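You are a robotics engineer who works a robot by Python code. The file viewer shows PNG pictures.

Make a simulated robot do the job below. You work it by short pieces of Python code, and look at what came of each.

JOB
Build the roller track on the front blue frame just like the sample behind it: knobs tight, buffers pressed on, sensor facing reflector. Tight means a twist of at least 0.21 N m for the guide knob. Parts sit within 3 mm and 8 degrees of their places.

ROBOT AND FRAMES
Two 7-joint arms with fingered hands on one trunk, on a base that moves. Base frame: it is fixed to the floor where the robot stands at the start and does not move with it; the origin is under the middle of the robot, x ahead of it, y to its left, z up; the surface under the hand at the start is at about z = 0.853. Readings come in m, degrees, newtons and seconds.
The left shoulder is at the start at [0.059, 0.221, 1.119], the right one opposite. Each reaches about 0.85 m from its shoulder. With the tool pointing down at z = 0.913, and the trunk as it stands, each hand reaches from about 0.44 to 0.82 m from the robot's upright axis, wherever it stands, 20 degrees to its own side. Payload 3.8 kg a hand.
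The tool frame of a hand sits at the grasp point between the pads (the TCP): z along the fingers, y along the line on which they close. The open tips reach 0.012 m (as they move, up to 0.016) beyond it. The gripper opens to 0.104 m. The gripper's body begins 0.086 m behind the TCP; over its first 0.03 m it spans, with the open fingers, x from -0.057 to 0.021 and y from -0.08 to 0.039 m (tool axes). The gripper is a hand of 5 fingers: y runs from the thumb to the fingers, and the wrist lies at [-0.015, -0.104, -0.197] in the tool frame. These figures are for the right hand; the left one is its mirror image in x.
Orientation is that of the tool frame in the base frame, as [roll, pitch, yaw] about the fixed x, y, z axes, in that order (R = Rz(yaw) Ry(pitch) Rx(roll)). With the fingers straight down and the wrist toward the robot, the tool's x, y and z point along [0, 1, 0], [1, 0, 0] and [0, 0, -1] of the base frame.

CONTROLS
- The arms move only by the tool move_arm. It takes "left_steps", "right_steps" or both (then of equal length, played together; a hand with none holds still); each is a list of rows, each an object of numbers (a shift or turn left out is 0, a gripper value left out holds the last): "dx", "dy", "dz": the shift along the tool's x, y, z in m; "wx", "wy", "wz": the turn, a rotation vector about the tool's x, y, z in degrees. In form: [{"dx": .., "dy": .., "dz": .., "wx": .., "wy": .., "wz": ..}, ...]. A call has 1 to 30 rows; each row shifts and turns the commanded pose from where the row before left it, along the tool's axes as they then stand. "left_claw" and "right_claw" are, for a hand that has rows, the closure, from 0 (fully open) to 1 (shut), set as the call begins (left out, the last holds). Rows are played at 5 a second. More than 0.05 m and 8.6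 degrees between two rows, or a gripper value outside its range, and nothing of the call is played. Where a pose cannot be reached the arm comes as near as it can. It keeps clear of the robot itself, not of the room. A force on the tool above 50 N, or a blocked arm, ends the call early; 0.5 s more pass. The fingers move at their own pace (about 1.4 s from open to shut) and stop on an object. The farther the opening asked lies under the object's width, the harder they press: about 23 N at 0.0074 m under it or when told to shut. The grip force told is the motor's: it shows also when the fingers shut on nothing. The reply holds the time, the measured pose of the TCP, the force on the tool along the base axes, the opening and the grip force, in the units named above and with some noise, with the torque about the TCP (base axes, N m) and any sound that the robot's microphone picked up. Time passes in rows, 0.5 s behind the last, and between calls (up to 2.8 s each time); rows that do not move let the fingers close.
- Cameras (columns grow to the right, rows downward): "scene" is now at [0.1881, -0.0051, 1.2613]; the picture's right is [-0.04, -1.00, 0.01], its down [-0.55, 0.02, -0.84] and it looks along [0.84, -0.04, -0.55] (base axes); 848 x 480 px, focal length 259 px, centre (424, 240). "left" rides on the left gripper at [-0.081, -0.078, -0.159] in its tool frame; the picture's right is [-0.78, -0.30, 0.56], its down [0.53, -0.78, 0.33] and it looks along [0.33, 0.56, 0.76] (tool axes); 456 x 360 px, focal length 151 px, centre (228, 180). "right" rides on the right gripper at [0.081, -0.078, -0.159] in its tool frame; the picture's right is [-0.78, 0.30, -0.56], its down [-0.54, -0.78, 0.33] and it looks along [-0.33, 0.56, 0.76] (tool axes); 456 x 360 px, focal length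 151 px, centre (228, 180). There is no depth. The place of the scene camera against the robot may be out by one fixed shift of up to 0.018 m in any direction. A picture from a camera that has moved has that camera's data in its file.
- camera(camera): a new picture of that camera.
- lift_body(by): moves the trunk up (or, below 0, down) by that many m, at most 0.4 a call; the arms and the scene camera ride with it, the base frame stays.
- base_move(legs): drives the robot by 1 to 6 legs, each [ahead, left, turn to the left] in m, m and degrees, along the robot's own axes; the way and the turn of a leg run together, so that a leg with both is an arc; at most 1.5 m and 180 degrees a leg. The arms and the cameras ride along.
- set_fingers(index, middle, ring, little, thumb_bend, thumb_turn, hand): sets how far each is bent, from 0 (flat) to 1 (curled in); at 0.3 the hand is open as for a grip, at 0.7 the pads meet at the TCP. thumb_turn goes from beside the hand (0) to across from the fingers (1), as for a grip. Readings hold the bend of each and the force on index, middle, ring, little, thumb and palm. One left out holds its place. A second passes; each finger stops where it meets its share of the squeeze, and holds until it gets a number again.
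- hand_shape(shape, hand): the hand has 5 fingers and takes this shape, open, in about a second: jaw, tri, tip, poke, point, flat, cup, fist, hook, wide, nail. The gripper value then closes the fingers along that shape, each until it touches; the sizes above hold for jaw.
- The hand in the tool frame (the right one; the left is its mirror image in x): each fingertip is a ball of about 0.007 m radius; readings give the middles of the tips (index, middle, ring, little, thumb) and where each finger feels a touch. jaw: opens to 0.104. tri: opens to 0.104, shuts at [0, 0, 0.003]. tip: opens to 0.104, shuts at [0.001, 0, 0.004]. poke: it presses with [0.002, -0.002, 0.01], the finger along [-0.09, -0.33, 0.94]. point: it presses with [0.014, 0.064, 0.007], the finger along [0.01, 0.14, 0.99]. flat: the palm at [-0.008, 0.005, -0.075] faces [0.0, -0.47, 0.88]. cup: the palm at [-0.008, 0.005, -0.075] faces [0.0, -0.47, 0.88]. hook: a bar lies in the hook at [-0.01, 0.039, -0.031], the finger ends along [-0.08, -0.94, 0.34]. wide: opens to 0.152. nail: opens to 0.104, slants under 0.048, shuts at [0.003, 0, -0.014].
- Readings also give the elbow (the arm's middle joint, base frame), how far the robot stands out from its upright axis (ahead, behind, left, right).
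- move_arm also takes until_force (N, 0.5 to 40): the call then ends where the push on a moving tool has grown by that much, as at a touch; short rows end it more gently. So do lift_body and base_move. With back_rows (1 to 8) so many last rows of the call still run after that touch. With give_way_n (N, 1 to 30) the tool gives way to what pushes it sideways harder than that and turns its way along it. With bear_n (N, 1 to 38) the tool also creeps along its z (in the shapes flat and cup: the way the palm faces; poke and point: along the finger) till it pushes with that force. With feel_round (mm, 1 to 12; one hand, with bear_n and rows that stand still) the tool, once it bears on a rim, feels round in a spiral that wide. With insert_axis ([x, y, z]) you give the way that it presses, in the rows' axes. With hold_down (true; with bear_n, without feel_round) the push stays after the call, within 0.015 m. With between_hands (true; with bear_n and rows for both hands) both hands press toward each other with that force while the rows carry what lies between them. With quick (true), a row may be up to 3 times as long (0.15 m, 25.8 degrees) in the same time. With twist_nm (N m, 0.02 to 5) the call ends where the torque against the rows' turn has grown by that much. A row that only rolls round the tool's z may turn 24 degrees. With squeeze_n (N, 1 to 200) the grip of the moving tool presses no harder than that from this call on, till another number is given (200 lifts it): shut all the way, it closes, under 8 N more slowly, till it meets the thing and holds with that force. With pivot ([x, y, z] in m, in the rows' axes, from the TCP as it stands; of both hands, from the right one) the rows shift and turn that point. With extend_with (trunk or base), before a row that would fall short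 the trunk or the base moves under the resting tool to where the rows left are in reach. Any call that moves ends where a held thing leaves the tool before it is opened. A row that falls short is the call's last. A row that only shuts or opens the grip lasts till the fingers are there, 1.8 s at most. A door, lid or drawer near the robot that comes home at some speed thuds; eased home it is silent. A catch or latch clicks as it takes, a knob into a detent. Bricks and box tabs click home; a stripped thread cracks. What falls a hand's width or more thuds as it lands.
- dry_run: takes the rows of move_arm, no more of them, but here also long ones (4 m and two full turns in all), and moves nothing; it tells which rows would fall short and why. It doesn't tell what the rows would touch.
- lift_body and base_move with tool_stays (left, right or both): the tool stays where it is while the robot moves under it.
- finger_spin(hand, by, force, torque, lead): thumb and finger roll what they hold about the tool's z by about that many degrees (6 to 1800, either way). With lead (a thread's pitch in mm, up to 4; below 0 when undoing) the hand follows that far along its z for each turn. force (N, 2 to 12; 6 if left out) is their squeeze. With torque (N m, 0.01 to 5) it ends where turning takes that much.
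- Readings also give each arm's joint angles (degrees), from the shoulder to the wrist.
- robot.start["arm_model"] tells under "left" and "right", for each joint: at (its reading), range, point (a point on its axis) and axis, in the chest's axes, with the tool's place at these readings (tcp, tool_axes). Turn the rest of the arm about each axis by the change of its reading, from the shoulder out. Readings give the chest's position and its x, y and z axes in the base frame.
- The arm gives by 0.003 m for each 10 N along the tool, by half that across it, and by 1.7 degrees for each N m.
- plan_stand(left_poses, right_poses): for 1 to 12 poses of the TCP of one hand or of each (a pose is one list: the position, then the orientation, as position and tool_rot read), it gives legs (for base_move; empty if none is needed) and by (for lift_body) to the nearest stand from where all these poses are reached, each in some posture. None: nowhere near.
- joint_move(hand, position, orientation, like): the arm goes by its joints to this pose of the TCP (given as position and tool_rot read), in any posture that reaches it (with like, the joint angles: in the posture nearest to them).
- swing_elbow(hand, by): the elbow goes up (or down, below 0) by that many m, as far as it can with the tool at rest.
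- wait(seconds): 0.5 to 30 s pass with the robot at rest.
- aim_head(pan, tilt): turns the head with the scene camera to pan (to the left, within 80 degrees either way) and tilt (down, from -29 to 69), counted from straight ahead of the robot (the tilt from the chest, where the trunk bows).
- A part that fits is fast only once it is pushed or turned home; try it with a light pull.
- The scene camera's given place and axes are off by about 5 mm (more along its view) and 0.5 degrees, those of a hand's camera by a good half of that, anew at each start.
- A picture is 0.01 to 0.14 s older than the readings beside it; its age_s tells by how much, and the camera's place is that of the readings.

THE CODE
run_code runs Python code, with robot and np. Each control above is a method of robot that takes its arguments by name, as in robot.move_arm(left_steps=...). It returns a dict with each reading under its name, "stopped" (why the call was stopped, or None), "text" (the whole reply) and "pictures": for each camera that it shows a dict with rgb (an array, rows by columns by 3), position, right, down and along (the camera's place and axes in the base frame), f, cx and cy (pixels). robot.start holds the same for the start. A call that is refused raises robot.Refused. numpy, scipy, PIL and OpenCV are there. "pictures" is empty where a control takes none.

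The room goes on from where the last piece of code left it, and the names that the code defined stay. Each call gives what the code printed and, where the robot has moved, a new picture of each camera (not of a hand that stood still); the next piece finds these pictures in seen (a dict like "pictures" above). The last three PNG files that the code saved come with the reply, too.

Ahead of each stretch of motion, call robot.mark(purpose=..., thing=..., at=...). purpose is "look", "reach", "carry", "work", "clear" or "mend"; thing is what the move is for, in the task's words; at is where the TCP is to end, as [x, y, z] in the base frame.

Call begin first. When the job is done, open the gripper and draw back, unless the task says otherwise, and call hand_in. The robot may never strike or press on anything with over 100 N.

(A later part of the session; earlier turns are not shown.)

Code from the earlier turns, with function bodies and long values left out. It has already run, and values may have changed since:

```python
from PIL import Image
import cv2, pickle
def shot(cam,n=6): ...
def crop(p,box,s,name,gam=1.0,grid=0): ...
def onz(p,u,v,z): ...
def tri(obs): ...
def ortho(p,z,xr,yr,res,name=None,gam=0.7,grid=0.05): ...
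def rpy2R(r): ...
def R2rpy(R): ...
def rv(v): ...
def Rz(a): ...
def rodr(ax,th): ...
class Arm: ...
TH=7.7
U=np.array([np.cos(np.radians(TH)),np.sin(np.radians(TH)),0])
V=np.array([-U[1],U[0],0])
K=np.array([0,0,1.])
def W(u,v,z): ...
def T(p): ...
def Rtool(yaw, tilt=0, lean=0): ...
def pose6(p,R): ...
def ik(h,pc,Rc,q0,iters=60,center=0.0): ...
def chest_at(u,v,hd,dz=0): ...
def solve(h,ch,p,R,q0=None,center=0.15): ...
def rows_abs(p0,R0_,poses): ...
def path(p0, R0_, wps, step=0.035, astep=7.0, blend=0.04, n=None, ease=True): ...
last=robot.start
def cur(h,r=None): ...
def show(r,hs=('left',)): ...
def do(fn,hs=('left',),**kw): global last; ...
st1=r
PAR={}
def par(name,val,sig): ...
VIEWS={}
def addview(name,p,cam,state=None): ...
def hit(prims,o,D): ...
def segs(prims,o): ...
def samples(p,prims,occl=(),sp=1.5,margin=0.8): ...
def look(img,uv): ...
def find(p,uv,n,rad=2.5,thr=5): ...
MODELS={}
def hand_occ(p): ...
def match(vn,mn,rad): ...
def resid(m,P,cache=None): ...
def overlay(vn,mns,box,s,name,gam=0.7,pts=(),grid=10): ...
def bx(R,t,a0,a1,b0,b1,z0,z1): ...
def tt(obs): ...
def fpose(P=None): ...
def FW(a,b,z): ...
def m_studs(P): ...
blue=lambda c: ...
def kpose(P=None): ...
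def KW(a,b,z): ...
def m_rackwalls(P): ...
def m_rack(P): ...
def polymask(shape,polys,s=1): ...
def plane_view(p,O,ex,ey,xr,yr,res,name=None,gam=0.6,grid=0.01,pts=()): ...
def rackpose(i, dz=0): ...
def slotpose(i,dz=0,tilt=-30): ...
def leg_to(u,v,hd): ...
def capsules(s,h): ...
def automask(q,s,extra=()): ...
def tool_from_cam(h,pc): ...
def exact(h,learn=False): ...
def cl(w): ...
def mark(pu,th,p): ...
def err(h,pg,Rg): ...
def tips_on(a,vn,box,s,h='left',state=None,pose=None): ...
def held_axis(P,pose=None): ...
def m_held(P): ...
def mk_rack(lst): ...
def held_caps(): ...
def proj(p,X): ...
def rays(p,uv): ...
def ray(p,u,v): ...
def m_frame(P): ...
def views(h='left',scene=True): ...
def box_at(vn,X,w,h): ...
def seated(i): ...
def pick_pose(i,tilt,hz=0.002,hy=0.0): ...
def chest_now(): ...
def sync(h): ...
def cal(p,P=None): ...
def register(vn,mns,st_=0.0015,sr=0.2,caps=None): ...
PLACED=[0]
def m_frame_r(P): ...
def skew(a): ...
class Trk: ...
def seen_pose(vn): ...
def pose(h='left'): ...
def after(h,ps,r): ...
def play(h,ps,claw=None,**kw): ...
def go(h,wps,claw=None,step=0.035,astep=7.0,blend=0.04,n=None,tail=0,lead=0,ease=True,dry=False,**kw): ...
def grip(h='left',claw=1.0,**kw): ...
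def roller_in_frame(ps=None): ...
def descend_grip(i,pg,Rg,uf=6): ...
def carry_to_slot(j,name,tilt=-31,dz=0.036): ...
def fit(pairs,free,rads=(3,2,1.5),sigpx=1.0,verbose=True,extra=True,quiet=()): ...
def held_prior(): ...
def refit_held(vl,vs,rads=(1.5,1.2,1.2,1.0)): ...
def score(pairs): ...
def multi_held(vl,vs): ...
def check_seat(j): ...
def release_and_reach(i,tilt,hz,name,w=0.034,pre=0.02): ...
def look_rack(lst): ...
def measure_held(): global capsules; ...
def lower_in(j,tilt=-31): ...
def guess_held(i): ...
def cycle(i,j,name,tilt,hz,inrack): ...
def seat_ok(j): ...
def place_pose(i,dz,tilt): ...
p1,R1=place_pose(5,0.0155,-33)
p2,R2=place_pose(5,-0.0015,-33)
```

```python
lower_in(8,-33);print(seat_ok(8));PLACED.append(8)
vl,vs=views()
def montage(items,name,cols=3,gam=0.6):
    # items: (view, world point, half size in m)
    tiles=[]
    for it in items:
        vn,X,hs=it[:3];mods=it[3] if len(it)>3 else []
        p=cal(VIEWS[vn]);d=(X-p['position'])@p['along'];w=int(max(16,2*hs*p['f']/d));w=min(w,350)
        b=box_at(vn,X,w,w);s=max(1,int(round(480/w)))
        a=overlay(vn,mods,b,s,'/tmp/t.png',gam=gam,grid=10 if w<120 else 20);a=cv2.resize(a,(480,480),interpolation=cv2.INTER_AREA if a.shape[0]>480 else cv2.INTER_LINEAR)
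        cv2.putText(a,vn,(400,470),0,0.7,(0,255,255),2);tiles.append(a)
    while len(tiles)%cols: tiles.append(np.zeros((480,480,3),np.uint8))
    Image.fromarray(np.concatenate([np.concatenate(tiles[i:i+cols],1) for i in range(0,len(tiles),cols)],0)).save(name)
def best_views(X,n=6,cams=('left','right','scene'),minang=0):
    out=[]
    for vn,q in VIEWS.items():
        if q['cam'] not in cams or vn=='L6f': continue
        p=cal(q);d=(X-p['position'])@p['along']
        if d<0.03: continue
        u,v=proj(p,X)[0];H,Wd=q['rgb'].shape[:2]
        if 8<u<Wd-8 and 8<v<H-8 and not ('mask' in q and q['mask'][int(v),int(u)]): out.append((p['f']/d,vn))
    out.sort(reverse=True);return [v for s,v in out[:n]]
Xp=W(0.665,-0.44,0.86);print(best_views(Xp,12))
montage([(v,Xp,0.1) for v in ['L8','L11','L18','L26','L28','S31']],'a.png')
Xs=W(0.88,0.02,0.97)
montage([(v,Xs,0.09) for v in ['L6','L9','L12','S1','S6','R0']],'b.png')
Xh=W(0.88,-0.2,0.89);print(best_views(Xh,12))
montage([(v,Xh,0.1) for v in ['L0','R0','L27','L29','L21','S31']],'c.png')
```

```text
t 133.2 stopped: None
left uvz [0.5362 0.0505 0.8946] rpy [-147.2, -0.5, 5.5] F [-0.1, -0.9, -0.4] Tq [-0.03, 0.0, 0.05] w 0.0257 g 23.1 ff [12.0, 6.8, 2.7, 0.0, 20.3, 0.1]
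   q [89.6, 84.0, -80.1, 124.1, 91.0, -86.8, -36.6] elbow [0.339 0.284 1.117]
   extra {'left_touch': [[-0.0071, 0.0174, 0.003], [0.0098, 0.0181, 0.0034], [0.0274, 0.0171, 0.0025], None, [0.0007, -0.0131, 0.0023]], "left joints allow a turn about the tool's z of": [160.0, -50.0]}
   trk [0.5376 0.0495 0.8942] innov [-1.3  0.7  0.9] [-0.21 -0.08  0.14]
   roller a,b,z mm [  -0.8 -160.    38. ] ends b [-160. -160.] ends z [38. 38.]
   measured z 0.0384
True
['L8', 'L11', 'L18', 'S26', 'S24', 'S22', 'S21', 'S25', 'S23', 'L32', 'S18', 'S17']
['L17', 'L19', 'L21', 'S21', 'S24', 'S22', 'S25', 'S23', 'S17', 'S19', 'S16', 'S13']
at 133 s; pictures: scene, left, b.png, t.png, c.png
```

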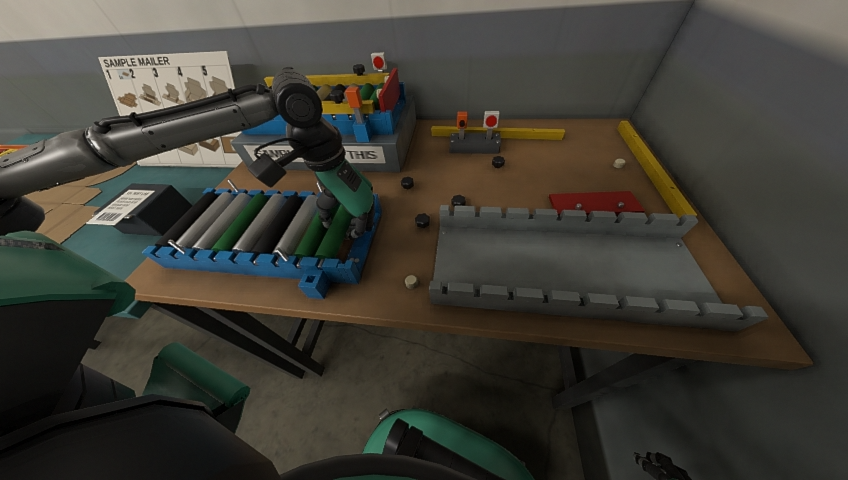

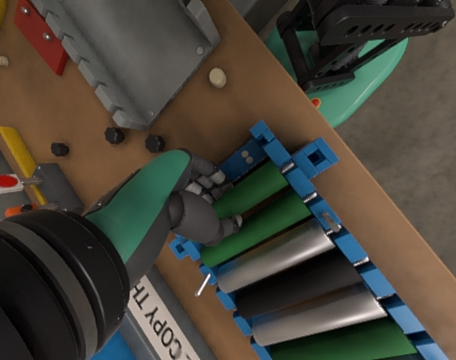

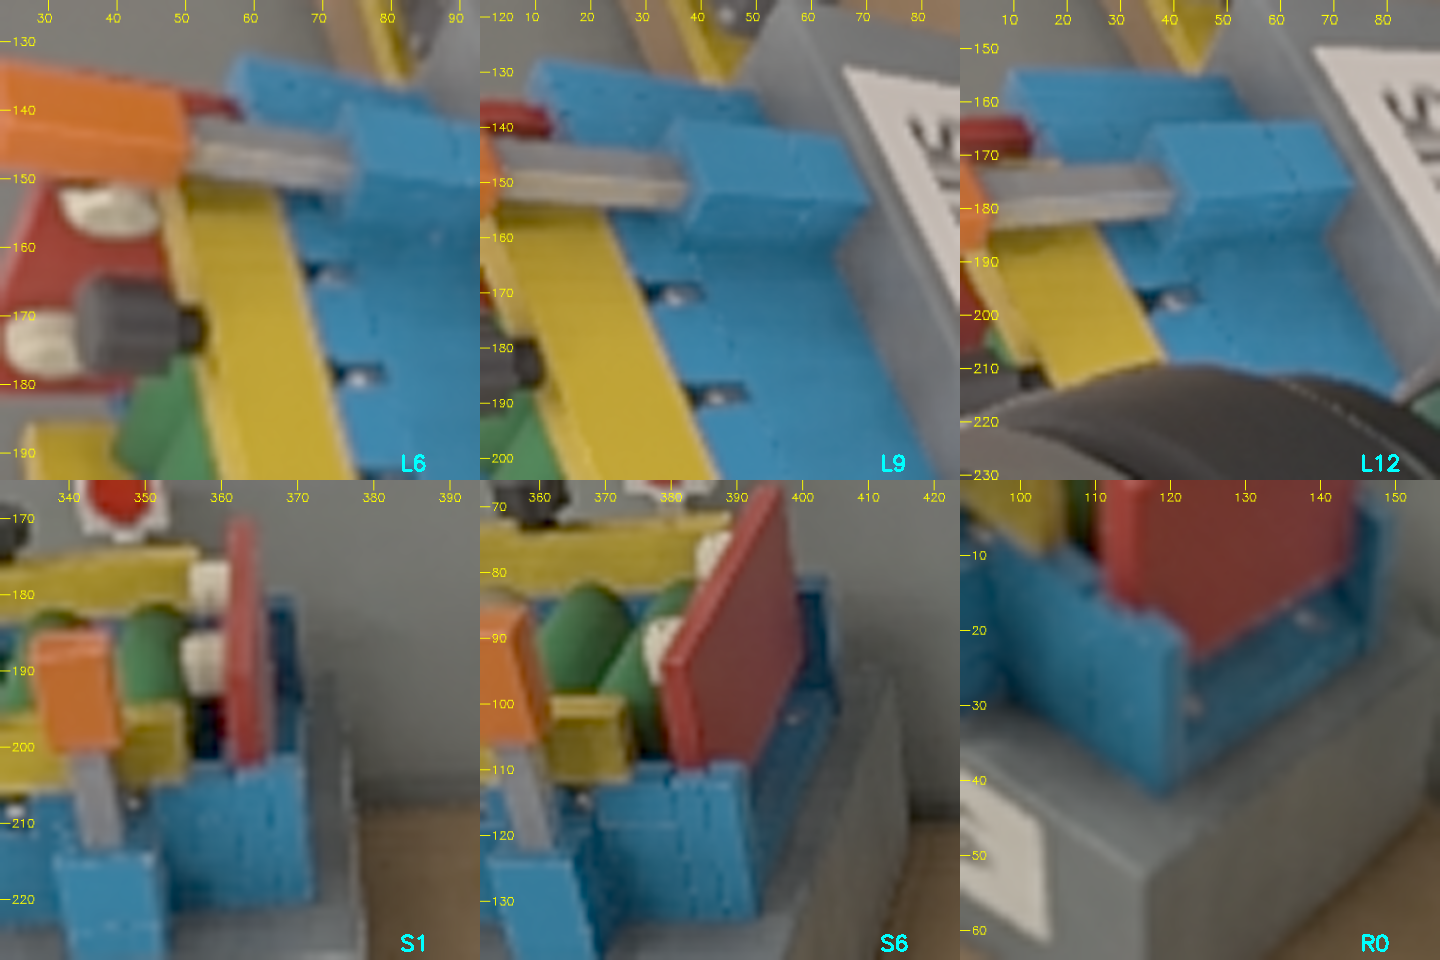

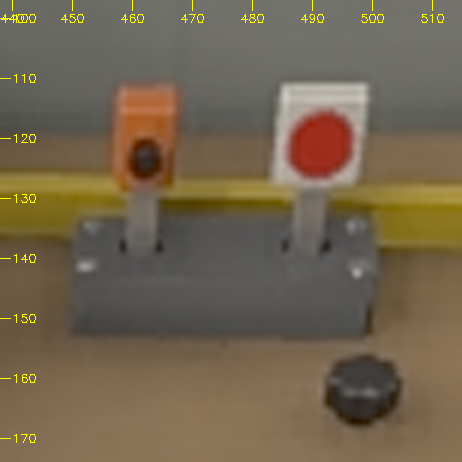

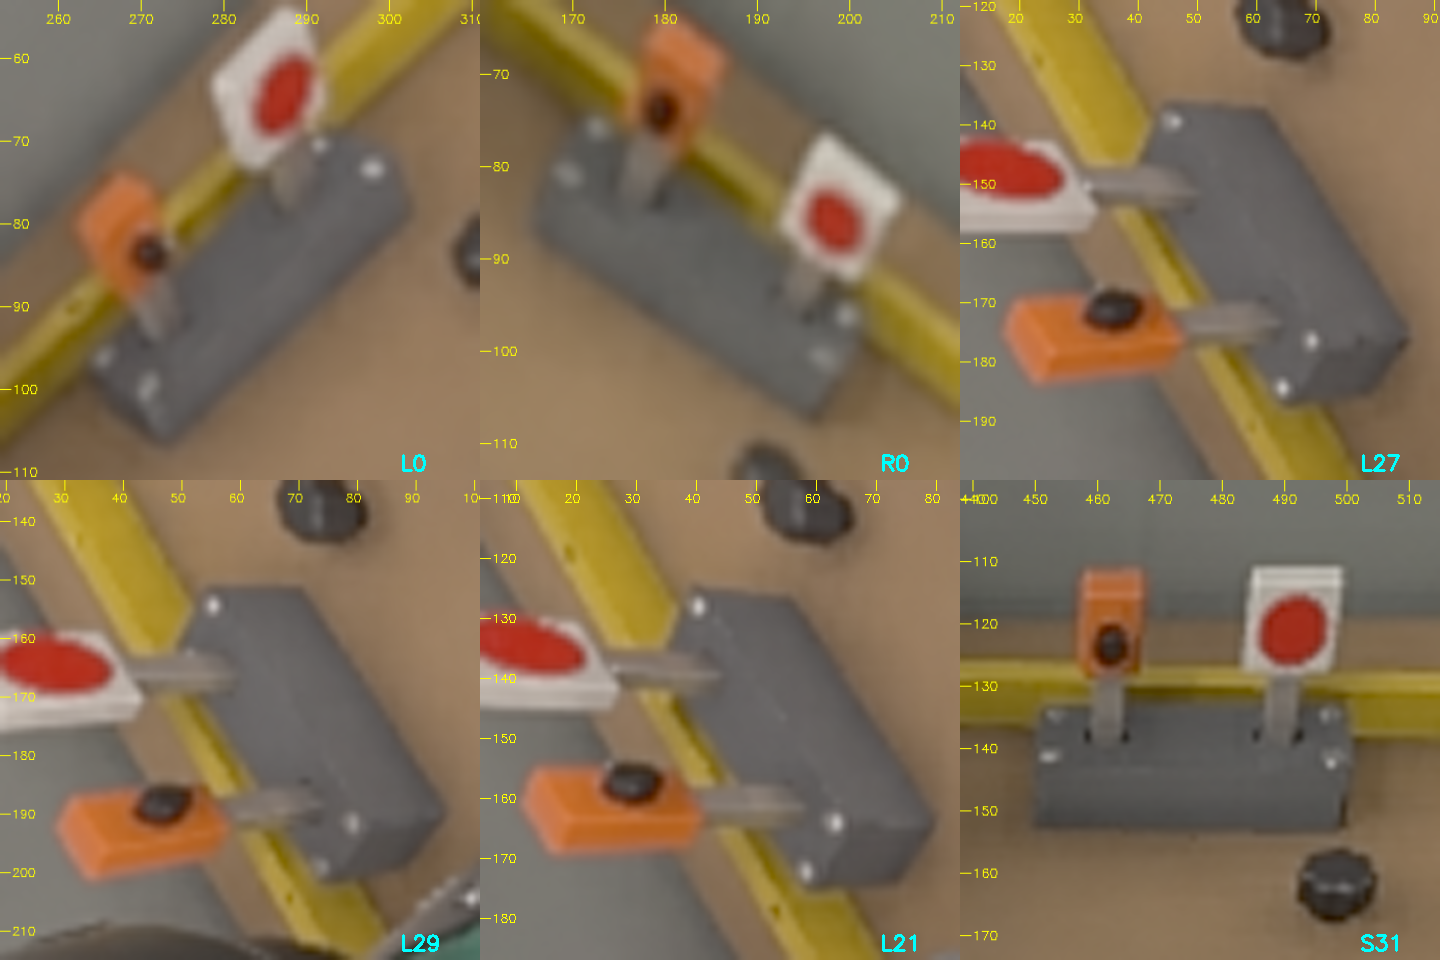

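```python
def crop(p,box,s,name,gam=1.0,grid=0):
    a=p['f32'] if 'f32' in p else p['rgb'].astype(np.float32)
    a=a[box[1]:box[3],box[0]:box[2]]
    a=cv2.resize(a,None,fx=s,fy=s,interpolation=cv2.INTER_CUBIC)
    a=(np.clip(a/255,0,1)**gam*255).astype(np.uint8).copy()
    if grid:
        for x in range((box[0]//grid+1)*grid,box[2],grid):
            X=int((x-box[0])*s); cv2.line(a,(X,0),(X,10),(255,255,0),1); cv2.putText(a,str(x),(X-12,22),0,0.4,(255,255,0),1)
        for y in range((box[1]//grid+1)*grid,box[3],grid):
            Y=int((y-box[1])*s); cv2.line(a,(0,Y),(10,Y),(255,255,0),1); cv2.putText(a,str(y),(12,Y+4),0,0.4,(255,255,0),1)
    if name: Image.fromarray(a).save(name)
    return a
def overlay(vn,mns,box,s,name,gam=0.7,pts=(),grid=10):
    p=cal(VIEWS[vn]);a=crop(p,box,s,None,gam,grid=grid)
    for mn in mns:
        prims=MODELS[mn][0](PAR) if isinstance(mn,str) else mn
        try: idx,ts,uv,n,sil=samples(p,prims,sp=1.0)
        except Exception: continue
        for x,y in (uv-box[:2])*s: cv2.circle(a,(int(x),int(y)),1 if s>=4 else 0,(255,0,255),-1)
    for X in pts:
        x,y=(proj(p,X)[0]-box[:2])*s;cv2.drawMarker(a,(int(x),int(y)),(0,255,0),cv2.MARKER_CROSS,12,1)
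    if name and not name.startswith('/tmp'): Image.fromarray(a).save(name)
    return a
def bench_view(vn,z,ur,vr,res,name=None,grid=0.02):
    a=plane_view(cal(VIEWS[vn]),K*z,-V,-U,(-vr[1],-vr[0]),(-ur[1],-ur[0]),res,None,grid=grid);
    if name: Image.fromarray(a).save(name)
    return a
zt=PAR['zt']
Image.fromarray(np.concatenate([bench_view(v,zt+0.006,(0.6,0.76),(-0.56,-0.33),0.0004) for v in ('L32','L29','L0')],1)).save('a.png')
bench_view('S31',zt+0.024,(0.58,1.02),(-0.66,0.0),0.0005,'b.png',grid=0.05)
bench_view('L27',zt+0.024,(0.58,1.02),(-0.66,0.0),0.0005,'c.png',grid=0.05);
```

```text
at 133 s; pictures: a.png, b.png, c.png
```

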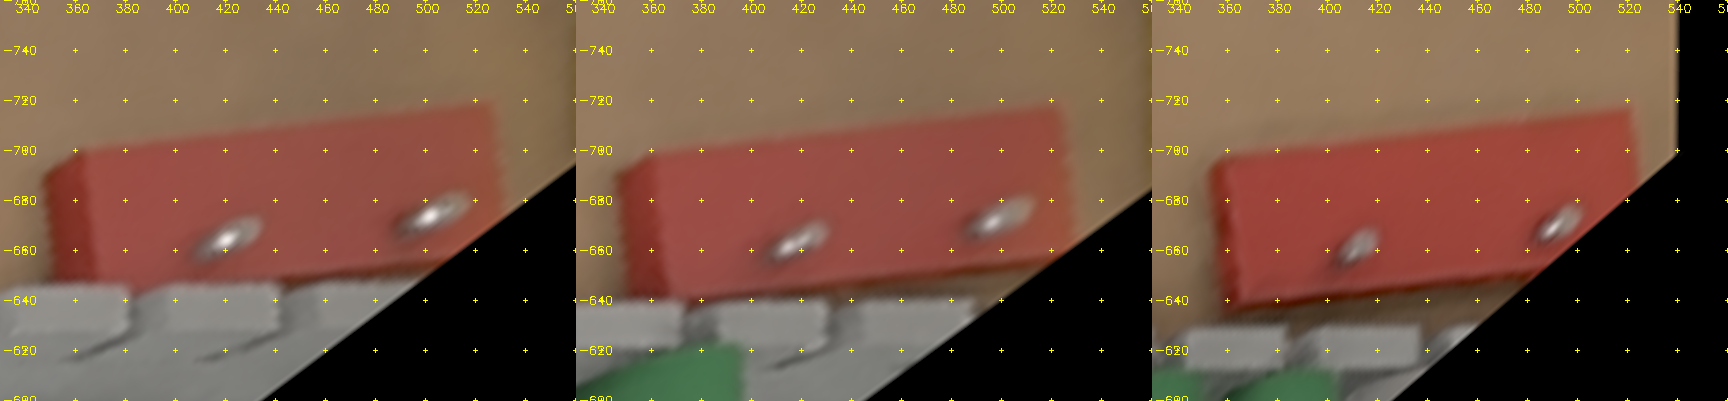

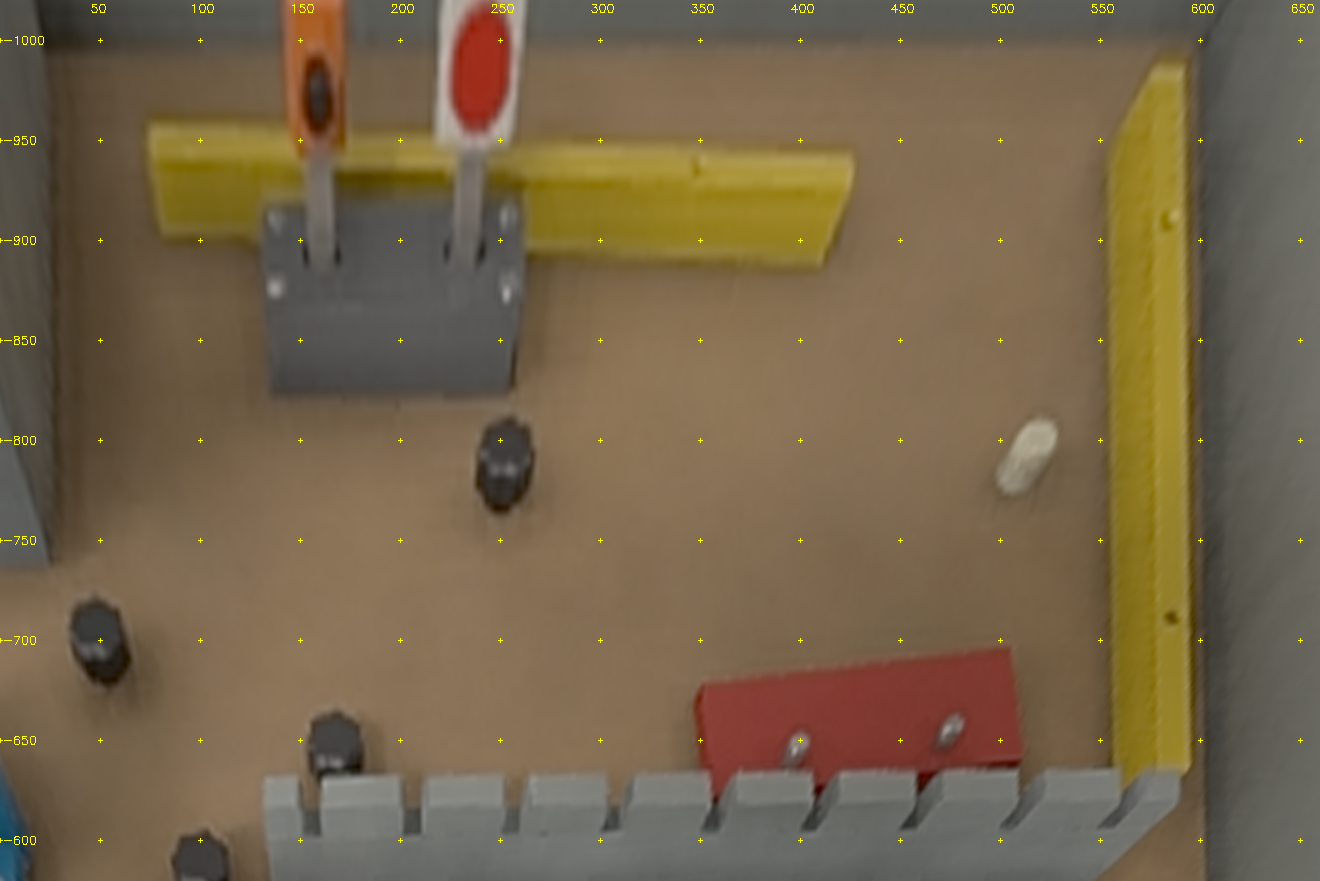

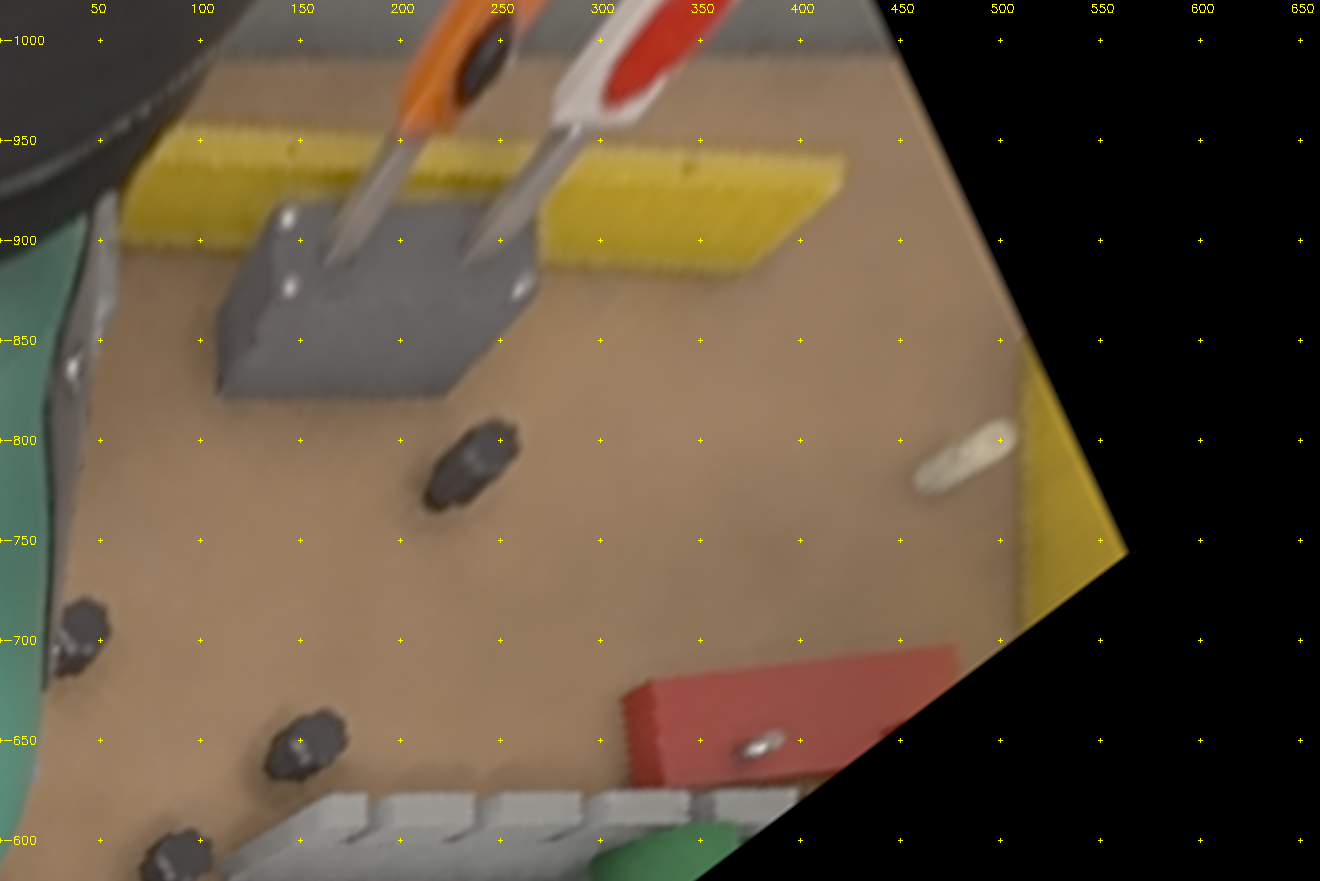

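```python
def opose(P,n): return Rz(TH+P[n+'_yaw']),W(P[n+'_u'],P[n+'_v'],P['zt'])
for k,v,s in [('g_l',0.175,0.005),('g_w',0.008,0.002),('g_h',0.024,0.003),
 ('g1_u',0.943,0.01),('g1_v',-0.248,0.01),('g1_yaw',-2.5,2),('g2_u',0.812,0.01),('g2_v',-0.585,0.01),('g2_yaw',90,2),
 ('p_u',0.678,0.01),('p_v',-0.442,0.01),('p_yaw',6.5,2),('p_l',0.081,0.003),('p_w',0.029,0.003),('p_t',0.008,0.002),('p_pb',0.04,0.003),('p_pa',-0.013,0.003),('p_ph',0.009,0.003),('p_pr',0.0035,0.001),
 ('o_u',0.885,0.01),('o_v',-0.196,0.01),('o_yaw',0.5,1),('o_l',0.063,0.004),('o_w',0.024,0.004),('o_h',0.03,0.004),
 ('s_u',0.885,0.005),('s_v',-0.16,0.005),('s_yaw',0.5,3),('s_a',0.009,0.003),('s_b',0.012,0.003),('s_z0',0.056,0.004),('s_z1',0.092,0.004),('s_p',0.005,0.001),
 ('r_u',0.885,0.005),('r_v',-0.231,0.005),('r_yaw',0.5,3),('r_a',0.006,0.003),('r_b',0.017,0.003),('r_z0',0.056,0.004),('r_z1',0.092,0.004),
 ('n_r',0.013,0.002),('n_z0',0.008,0.003),('n_z1',0.022,0.003),('n_hr',0.007,0.002),('b_r',0.009,0.002),('b_h',0.016,0.003)]: par(k,v,s)
def mk_rail(n):
    def f(P):
        R,t=opose(P,n);return [bx(R,t,-P['g_w'],P['g_w'],-P['g_l'],P['g_l'],0,P['g_h'])]
    return f
def plate_prims(P,R,t):
    o=[bx(R,t,-P['p_w'],P['p_w'],-P['p_l'],P['p_l'],0,P['p_t'])]
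    for s in (-1,1): o.append(('cyl',R@np.array([P['p_pa'],s*P['p_pb'],P['p_t']])+t,R@np.array([P['p_pa'],s*P['p_pb'],P['p_t']+P['p_ph']])+t,P['p_pr']))
    return o
def m_plate(P): return plate_prims(P,*opose(P,'p'))
def head_prims(P,n,R,t,z0=0.03):
    return [bx(R,t,-P[n+'_a'],P[n+'_a'],-P[n+'_b'],P[n+'_b'],P[n+'_z0'],P[n+'_z1']),bx(R,t,-P['s_p'],P['s_p'],-P['s_p'],P['s_p'],z0,P[n+'_z0'])]
def m_holder(P):
    R,t=opose(P,'o');return [bx(R,t,-P['o_w'],P['o_w'],-P['o_l'],P['o_l'],0,P['o_h'])]+head_prims(P,'s',*opose(P,'s'))+head_prims(P,'r',*opose(P,'r'))
def knob_prims(P,t,e=K): return [('cyl',t+e*P['n_z0'],t+e*P['n_z1'],P['n_r']),('cyl',t,t+e*P['n_z0'],P['n_hr'])]
def mk_knob(n): return lambda P:knob_prims(P,W(P[n+'_u'],P[n+'_v'],P['zt']))
def mk_buf(n): return lambda P:[('cyl',W(P[n+'_u'],P[n+'_v'],P['zt']),W(P[n+'_u'],P[n+'_v'],P['zt']+P['b_h']),P['b_r'])]
yellow=lambda c:(c[...,2]<0.5*c[...,0])&(c[...,1]>0.76*c[...,0])
red=lambda c:(c[...,1]<0.55*c[...,0])
MODELS.update(g1=(mk_rail('g1'),yellow),g2=(mk_rail('g2'),yellow),plate=(m_plate,None),holder=(m_holder,None))
for n,(u,v) in dict(n1=(0.708,-0.047),n2=(0.590,-0.100),n3=(0.652,-0.168),n4=(0.798,-0.253),b1=(0.457,-0.100),b2=(0.812,-0.524)).items():
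    par(n+'_u',u,0.01);par(n+'_v',v,0.01);MODELS[n]=((mk_knob if n[0]=='n' else mk_buf)(n),None)
def occl_all(): return m_rackwalls(PAR)+m_holder(PAR)
vsA=['S0','S6','S31','L0','R0','L27','L29','L21','L32','L12','L8','L11','L18','L26','L3','L2','L14','L20','L28','L30']
for v in vsA: VIEWS[v]['occ']=m_rackwalls(PAR)
VIEWS['S0'].setdefault('mask',np.zeros((480,848),np.uint8))
def vis(mn,vs_=vsA):
    out=[]
    for v in vs_:
        try:
            m=match(v,mn,2)
            if m is not None and len(m['idx'])>12: out.append((v,mn))
        except Exception as e: pass
    return out
fit(vis('holder',['S0','S6','S31','L0','R0','L27','L29','L21','L12']),['o_*','s_*','r_*'],rads=(3,2,1.5,1.5))
for v in vsA: VIEWS[v]['occ']=occl_all()
fit(vis('g1')+vis('g2'),['g_*','g1_*','g2_*'],rads=(3,2,1.5,1.5))
fit(vis('plate'),['p_*'],rads=(3,2,1.5,1.5))
fit(sum([vis(n) for n in ('n1','n2','n3','n4')],[]),['n_*','n1_*','n2_*','n3_*','n4_*'],rads=(4,3,2,1.5,1.5))
fit(vis('b1')+vis('b2'),['b_*','b1_*','b2_*'],rads=(4,3,2,1.5,1.5))
al=['g1','g2','plate','holder','n1','n2','n3','n4','b1','b2']
overlay('S31',al,(390,100,710,300),5,'a.png')
overlay('L29',al,(0,0,230,220),5,'b.png')
montage([('L8',W(0.665,-0.44,0.86),0.09,al),('L11',W(0.665,-0.44,0.86),0.09,al),('L3',W(0.59,-0.1,0.865),0.03,al),('L3',W(0.457,-0.1,0.86),0.03,al),('L31',W(0.652,-0.168,0.865),0.03,al),('L20',W(0.652,-0.168,0.865),0.03,al)],'c.png')
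```

```text
S0/holder n198 0.25; S6/holder n211 0.22; S31/holder n217 0.23; L0/holder n179 0.23; R0/holder n143 0.28; L27/holder n30 0.19; L21/holder n135 0.30; L12/holder n234 0.35;
o_u 0.8837(0.0005), o_v -0.1943(0.0004), o_yaw 0.7973(0.3798), o_l 0.0624(0.0003), o_w 0.0256(0.0004), o_h 0.0306(0.0004), s_u 0.8851(0.0006), s_v -0.1610(0.0003), s_yaw -1.3330(1.6074), s_a 0.0104(0.0006), s_b 0.0121(0.0003), s_z0 0.0590(0.0008), s_z1 0.0912(0.0006), s_p 0.0060(0.0002), r_u 0.8848(0.0005), r_v -0.2308(0.0003), r_yaw -0.4481(1.5398), r_a 0.0063(0.0005), r_b 0.0169(0.0003), r_z0 0.0593(0.0005), r_z1 0.0943(0.0005)
S0/g1 n108 0.17; S6/g1 n146 0.18; S31/g1 n139 0.21; L0/g1 n36 0.06; R0/g1 n89 0.19; L27/g1 n30 0.13; L29/g1 n19 0.29; L21/g1 n35 0.40; L12/g1 n38 0.28; S0/g2 n116 0.13; S6/g2 n170 0.12; S31/g2 n172 0.11; R0/g2 n35 0.11; L3/g2 n18 0.06; L2/g2 n16 0.09; L20/g2 n58 0.24;
g_l 0.1764(0.0005), g_w 0.0081(0.0002), g_h 0.0214(0.0003), g1_u 0.9461(0.0005), g1_v -0.2502(0.0006), g1_yaw -2.5806(0.1503), g2_u 0.8147(0.0010), g2_v -0.5881(0.0003), g2_yaw 90.5210(0.0837)
S0/plate n114 0.18; S6/plate n177 0.17; S31/plate n181 0.23; L0/plate n252 0.20; R0/plate n104 0.33; L27/plate n146 0.17; L29/plate n207 0.25; L21/plate n120 0.51; L32/plate n194 0.40; L12/plate n31 0.37; L8/plate n170 0.21; L11/plate n96 0.30; L18/plate n60 0.28; L3/plate n31 0.35; L2/plate n39 0.34; L20/plate n87 0.29;
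p_u 0.6771(0.0002), p_v -0.4419(0.0002), p_yaw 6.7710(0.1165), p_l 0.0819(0.0002), p_w 0.0297(0.0001), p_t 0.0078(0.0001), p_pb 0.0400(0.0002), p_pa -0.0154(0.0002), p_ph 0.0083(0.0002), p_pr 0.0044(0.0001)
S0/n1 n30 0.14; S6/n1 n30 0.24; S31/n1 n30 0.31; L0/n1 n24 0.28; R0/n1 n27 0.23; L12/n1 n34 0.19; L3/n1 n35 0.32; L2/n1 n43 0.28; L20/n1 n48 0.25; S0/n2 n28 0.26; S6/n2 n28 0.27; S31/n2 n28 0.22; L0/n2 n22 0.22; R0/n2 n24 0.26; L27/n2 n40 0.29; L29/n2 n27 0.19; L21/n2 n41 0.23; L12/n2 n41 0.15; L3/n2 n58 0.33; L2/n2 n39 0.33; L20/n2 n52 0.41; L30/n2 n44 0.28; S0/n3 n23 0.37; S6/n3 n24 0.16; S31/n3 n24 0.28; L0/n3 n24 0.23; R0/n3 n23 0.30; L27/n3 n37 0.21; L29/n3 n33 0.25; L21/n3 n38 0.18; L32/n3 n28 0.54; L12/n3 n38 0.29; L14/n3 n47 0.33; L20/n3 n26 0.22; L28/n3 n24 0.30; L30/n3 n44 0.38; S0/n4 n32 0.18; S6/n4 n32 0.13; S31/n4 n32 0.21; L0/n4 n29 0.23; R0/n4 n24 0.22; L27/n4 n38 0.22; L29/n4 n36 0.25; L21/n4 n38 0.18; L32/n4 n26 0.41; L12/n4 n38 0.25;
n_r 0.0146(0.0001), n_z0 0.0058(0.0003), n_z1 0.0171(0.0002), n_hr 0.0097(0.0003), n1_u 0.7142(0.0003), n1_v -0.0456(0.0002), n2_u 0.5963(0.0002), n2_v -0.0988(0.0002), n3_u 0.6573(0.0002), n3_v -0.1675(0.0002), n4_u 0.8060(0.0004), n4_v -0.2547(0.0003)
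S0/b1 n28 0.25; S6/b1 n28 0.34; S31/b1 n28 0.30; L0/b1 n22 0.29; R0/b1 n21 0.35; L27/b1 n32 0.28; L29/b1 n29 0.23; L21/b1 n29 0.42; L32/b1 n36 0.62; L3/b1 n40 0.32; L2/b1 n19 0.23; L14/b1 n28 0.43; L20/b1 n41 0.46; L30/b1 n47 0.45; S0/b2 n28 0.30; S6/b2 n30 0.24; S31/b2 n30 0.22; L0/b2 n17 0.20; R0/b2 n23 0.16; L27/b2 n34 0.35; L29/b2 n34 0.26; L21/b2 n25 0.43; L32/b2 n13 0.26; L12/b2 n11 0.73;
b_r 0.0096(0.0001), b_h 0.0123(0.0002), b1_u 0.4577(0.0001), b1_v -0.0984(0.0001), b2_u 0.8176(0.0004), b2_v -0.5288(0.0005)
at 133 s; pictures: a.png, b.png, c.png
```

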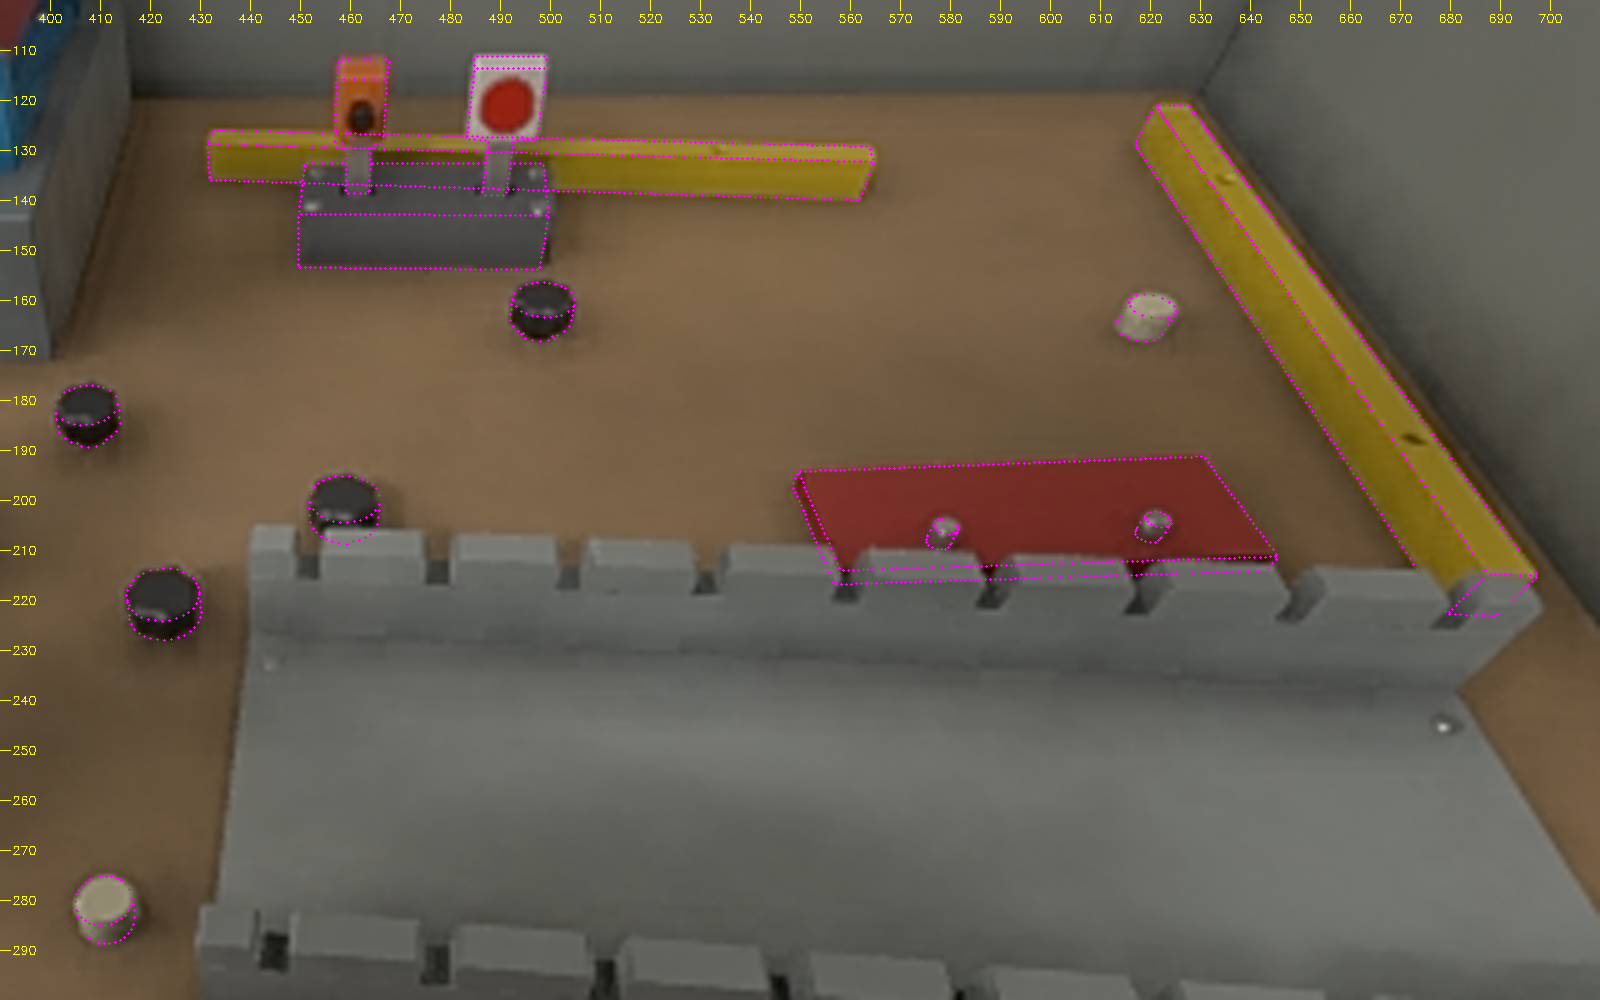

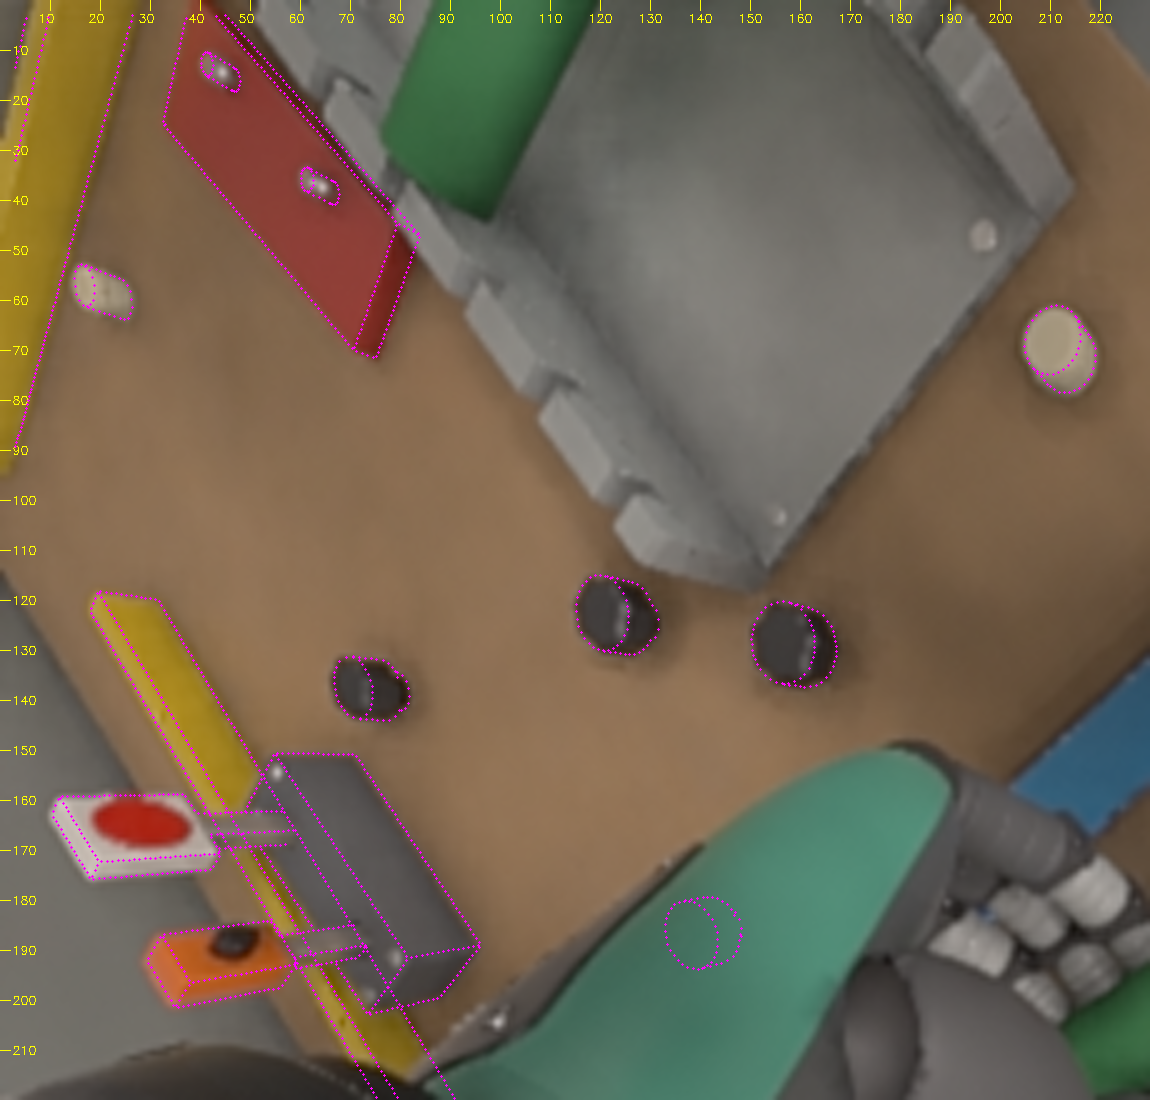

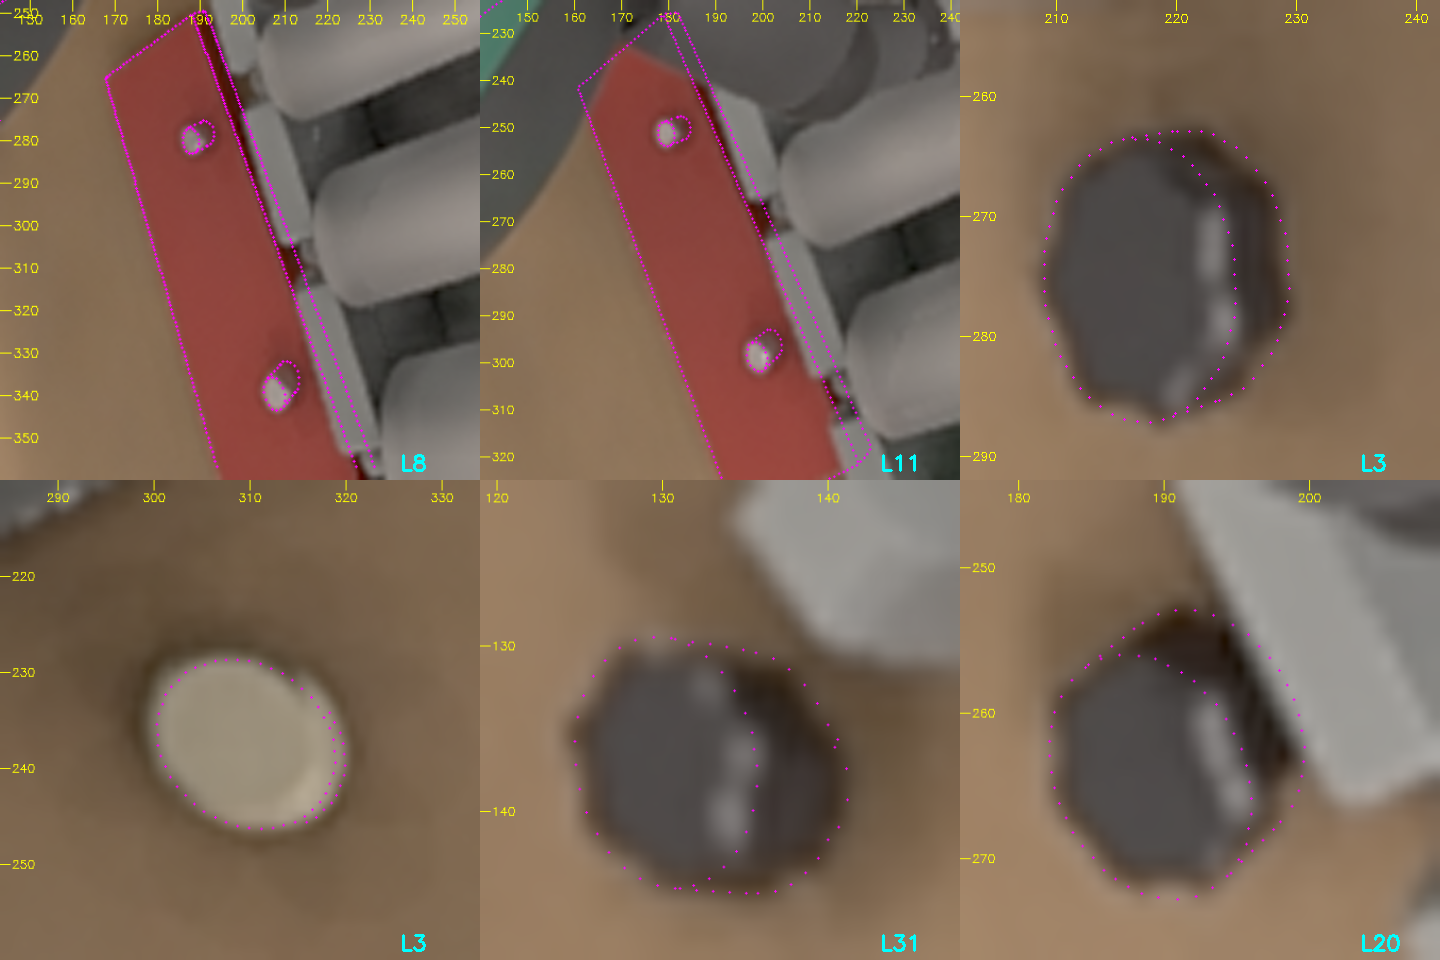

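```python
def robot_frame(s):
    x,y,h=s['robot x, y, heading'];return Rz(h),np.array([x,y,0])
ims=[]
for vn,s in (('L1',st1),('L31',last),('L8',last)):
    Rb,tb=robot_frame(s)
    ims.append(plane_view(cal(VIEWS[vn]),tb,Rb[:,0],-K,(-0.15,0.45),(-1.15,-0.1),0.001,None,grid=0.05))
Image.fromarray(np.concatenate(ims,1)).save('a.png')
R1_=shot('right');addview('Rp',R1_,'right');Rb,tb=robot_frame(last)
plane_view(cal(VIEWS['Rp']),tb,Rb[:,0],-K,(-0.15,0.45),(-0.9,-0.0),0.001,'b.png',grid=0.05);
for ps_ in ([pose6(W(0.946,-0.265,0.868),Rtool(0))],[pose6(W(0.815,-0.588,0.868),Rtool(-90))],[pose6(W(0.885,-0.161,0.93),Rtool(-90))],[pose6(W(0.885,-0.161,0.93),Rtool(90))]):
    print('L',robot.plan_stand(left_poses=ps_)['text'].replace('\n',' '),'| R',robot.plan_stand(right_poses=ps_)['text'].replace('\n',' '))
```

```text
L legs: [[0.225, -0.075, 0.0]] by: 0.0 | R legs: [[0.15, 0.225, 0.0], [0.0, 0.0, 15.0]] by: 0.0
L legs: [[0.075, 0.0, 0.0], [0.0, 0.0, -60.0]] by: -0.1 | R legs: [[0.15, -0.075, 0.0], [0.0, 0.0, 15.0]] by: -0.1
L legs: [[0.225, -0.075, 0.0]] by: 0.0 | R legs: [[0.15, 0.225, 0.0], [0.0, 0.0, 30.0]] by: 0.0
L legs: [[0.225, -0.075, 0.0]] by: 0.0 | R legs: [[0.15, 0.225, 0.0], [0.0, 0.0, 30.0]] by: 0.0
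at 133 s; pictures: scene, a.png, b.png
```

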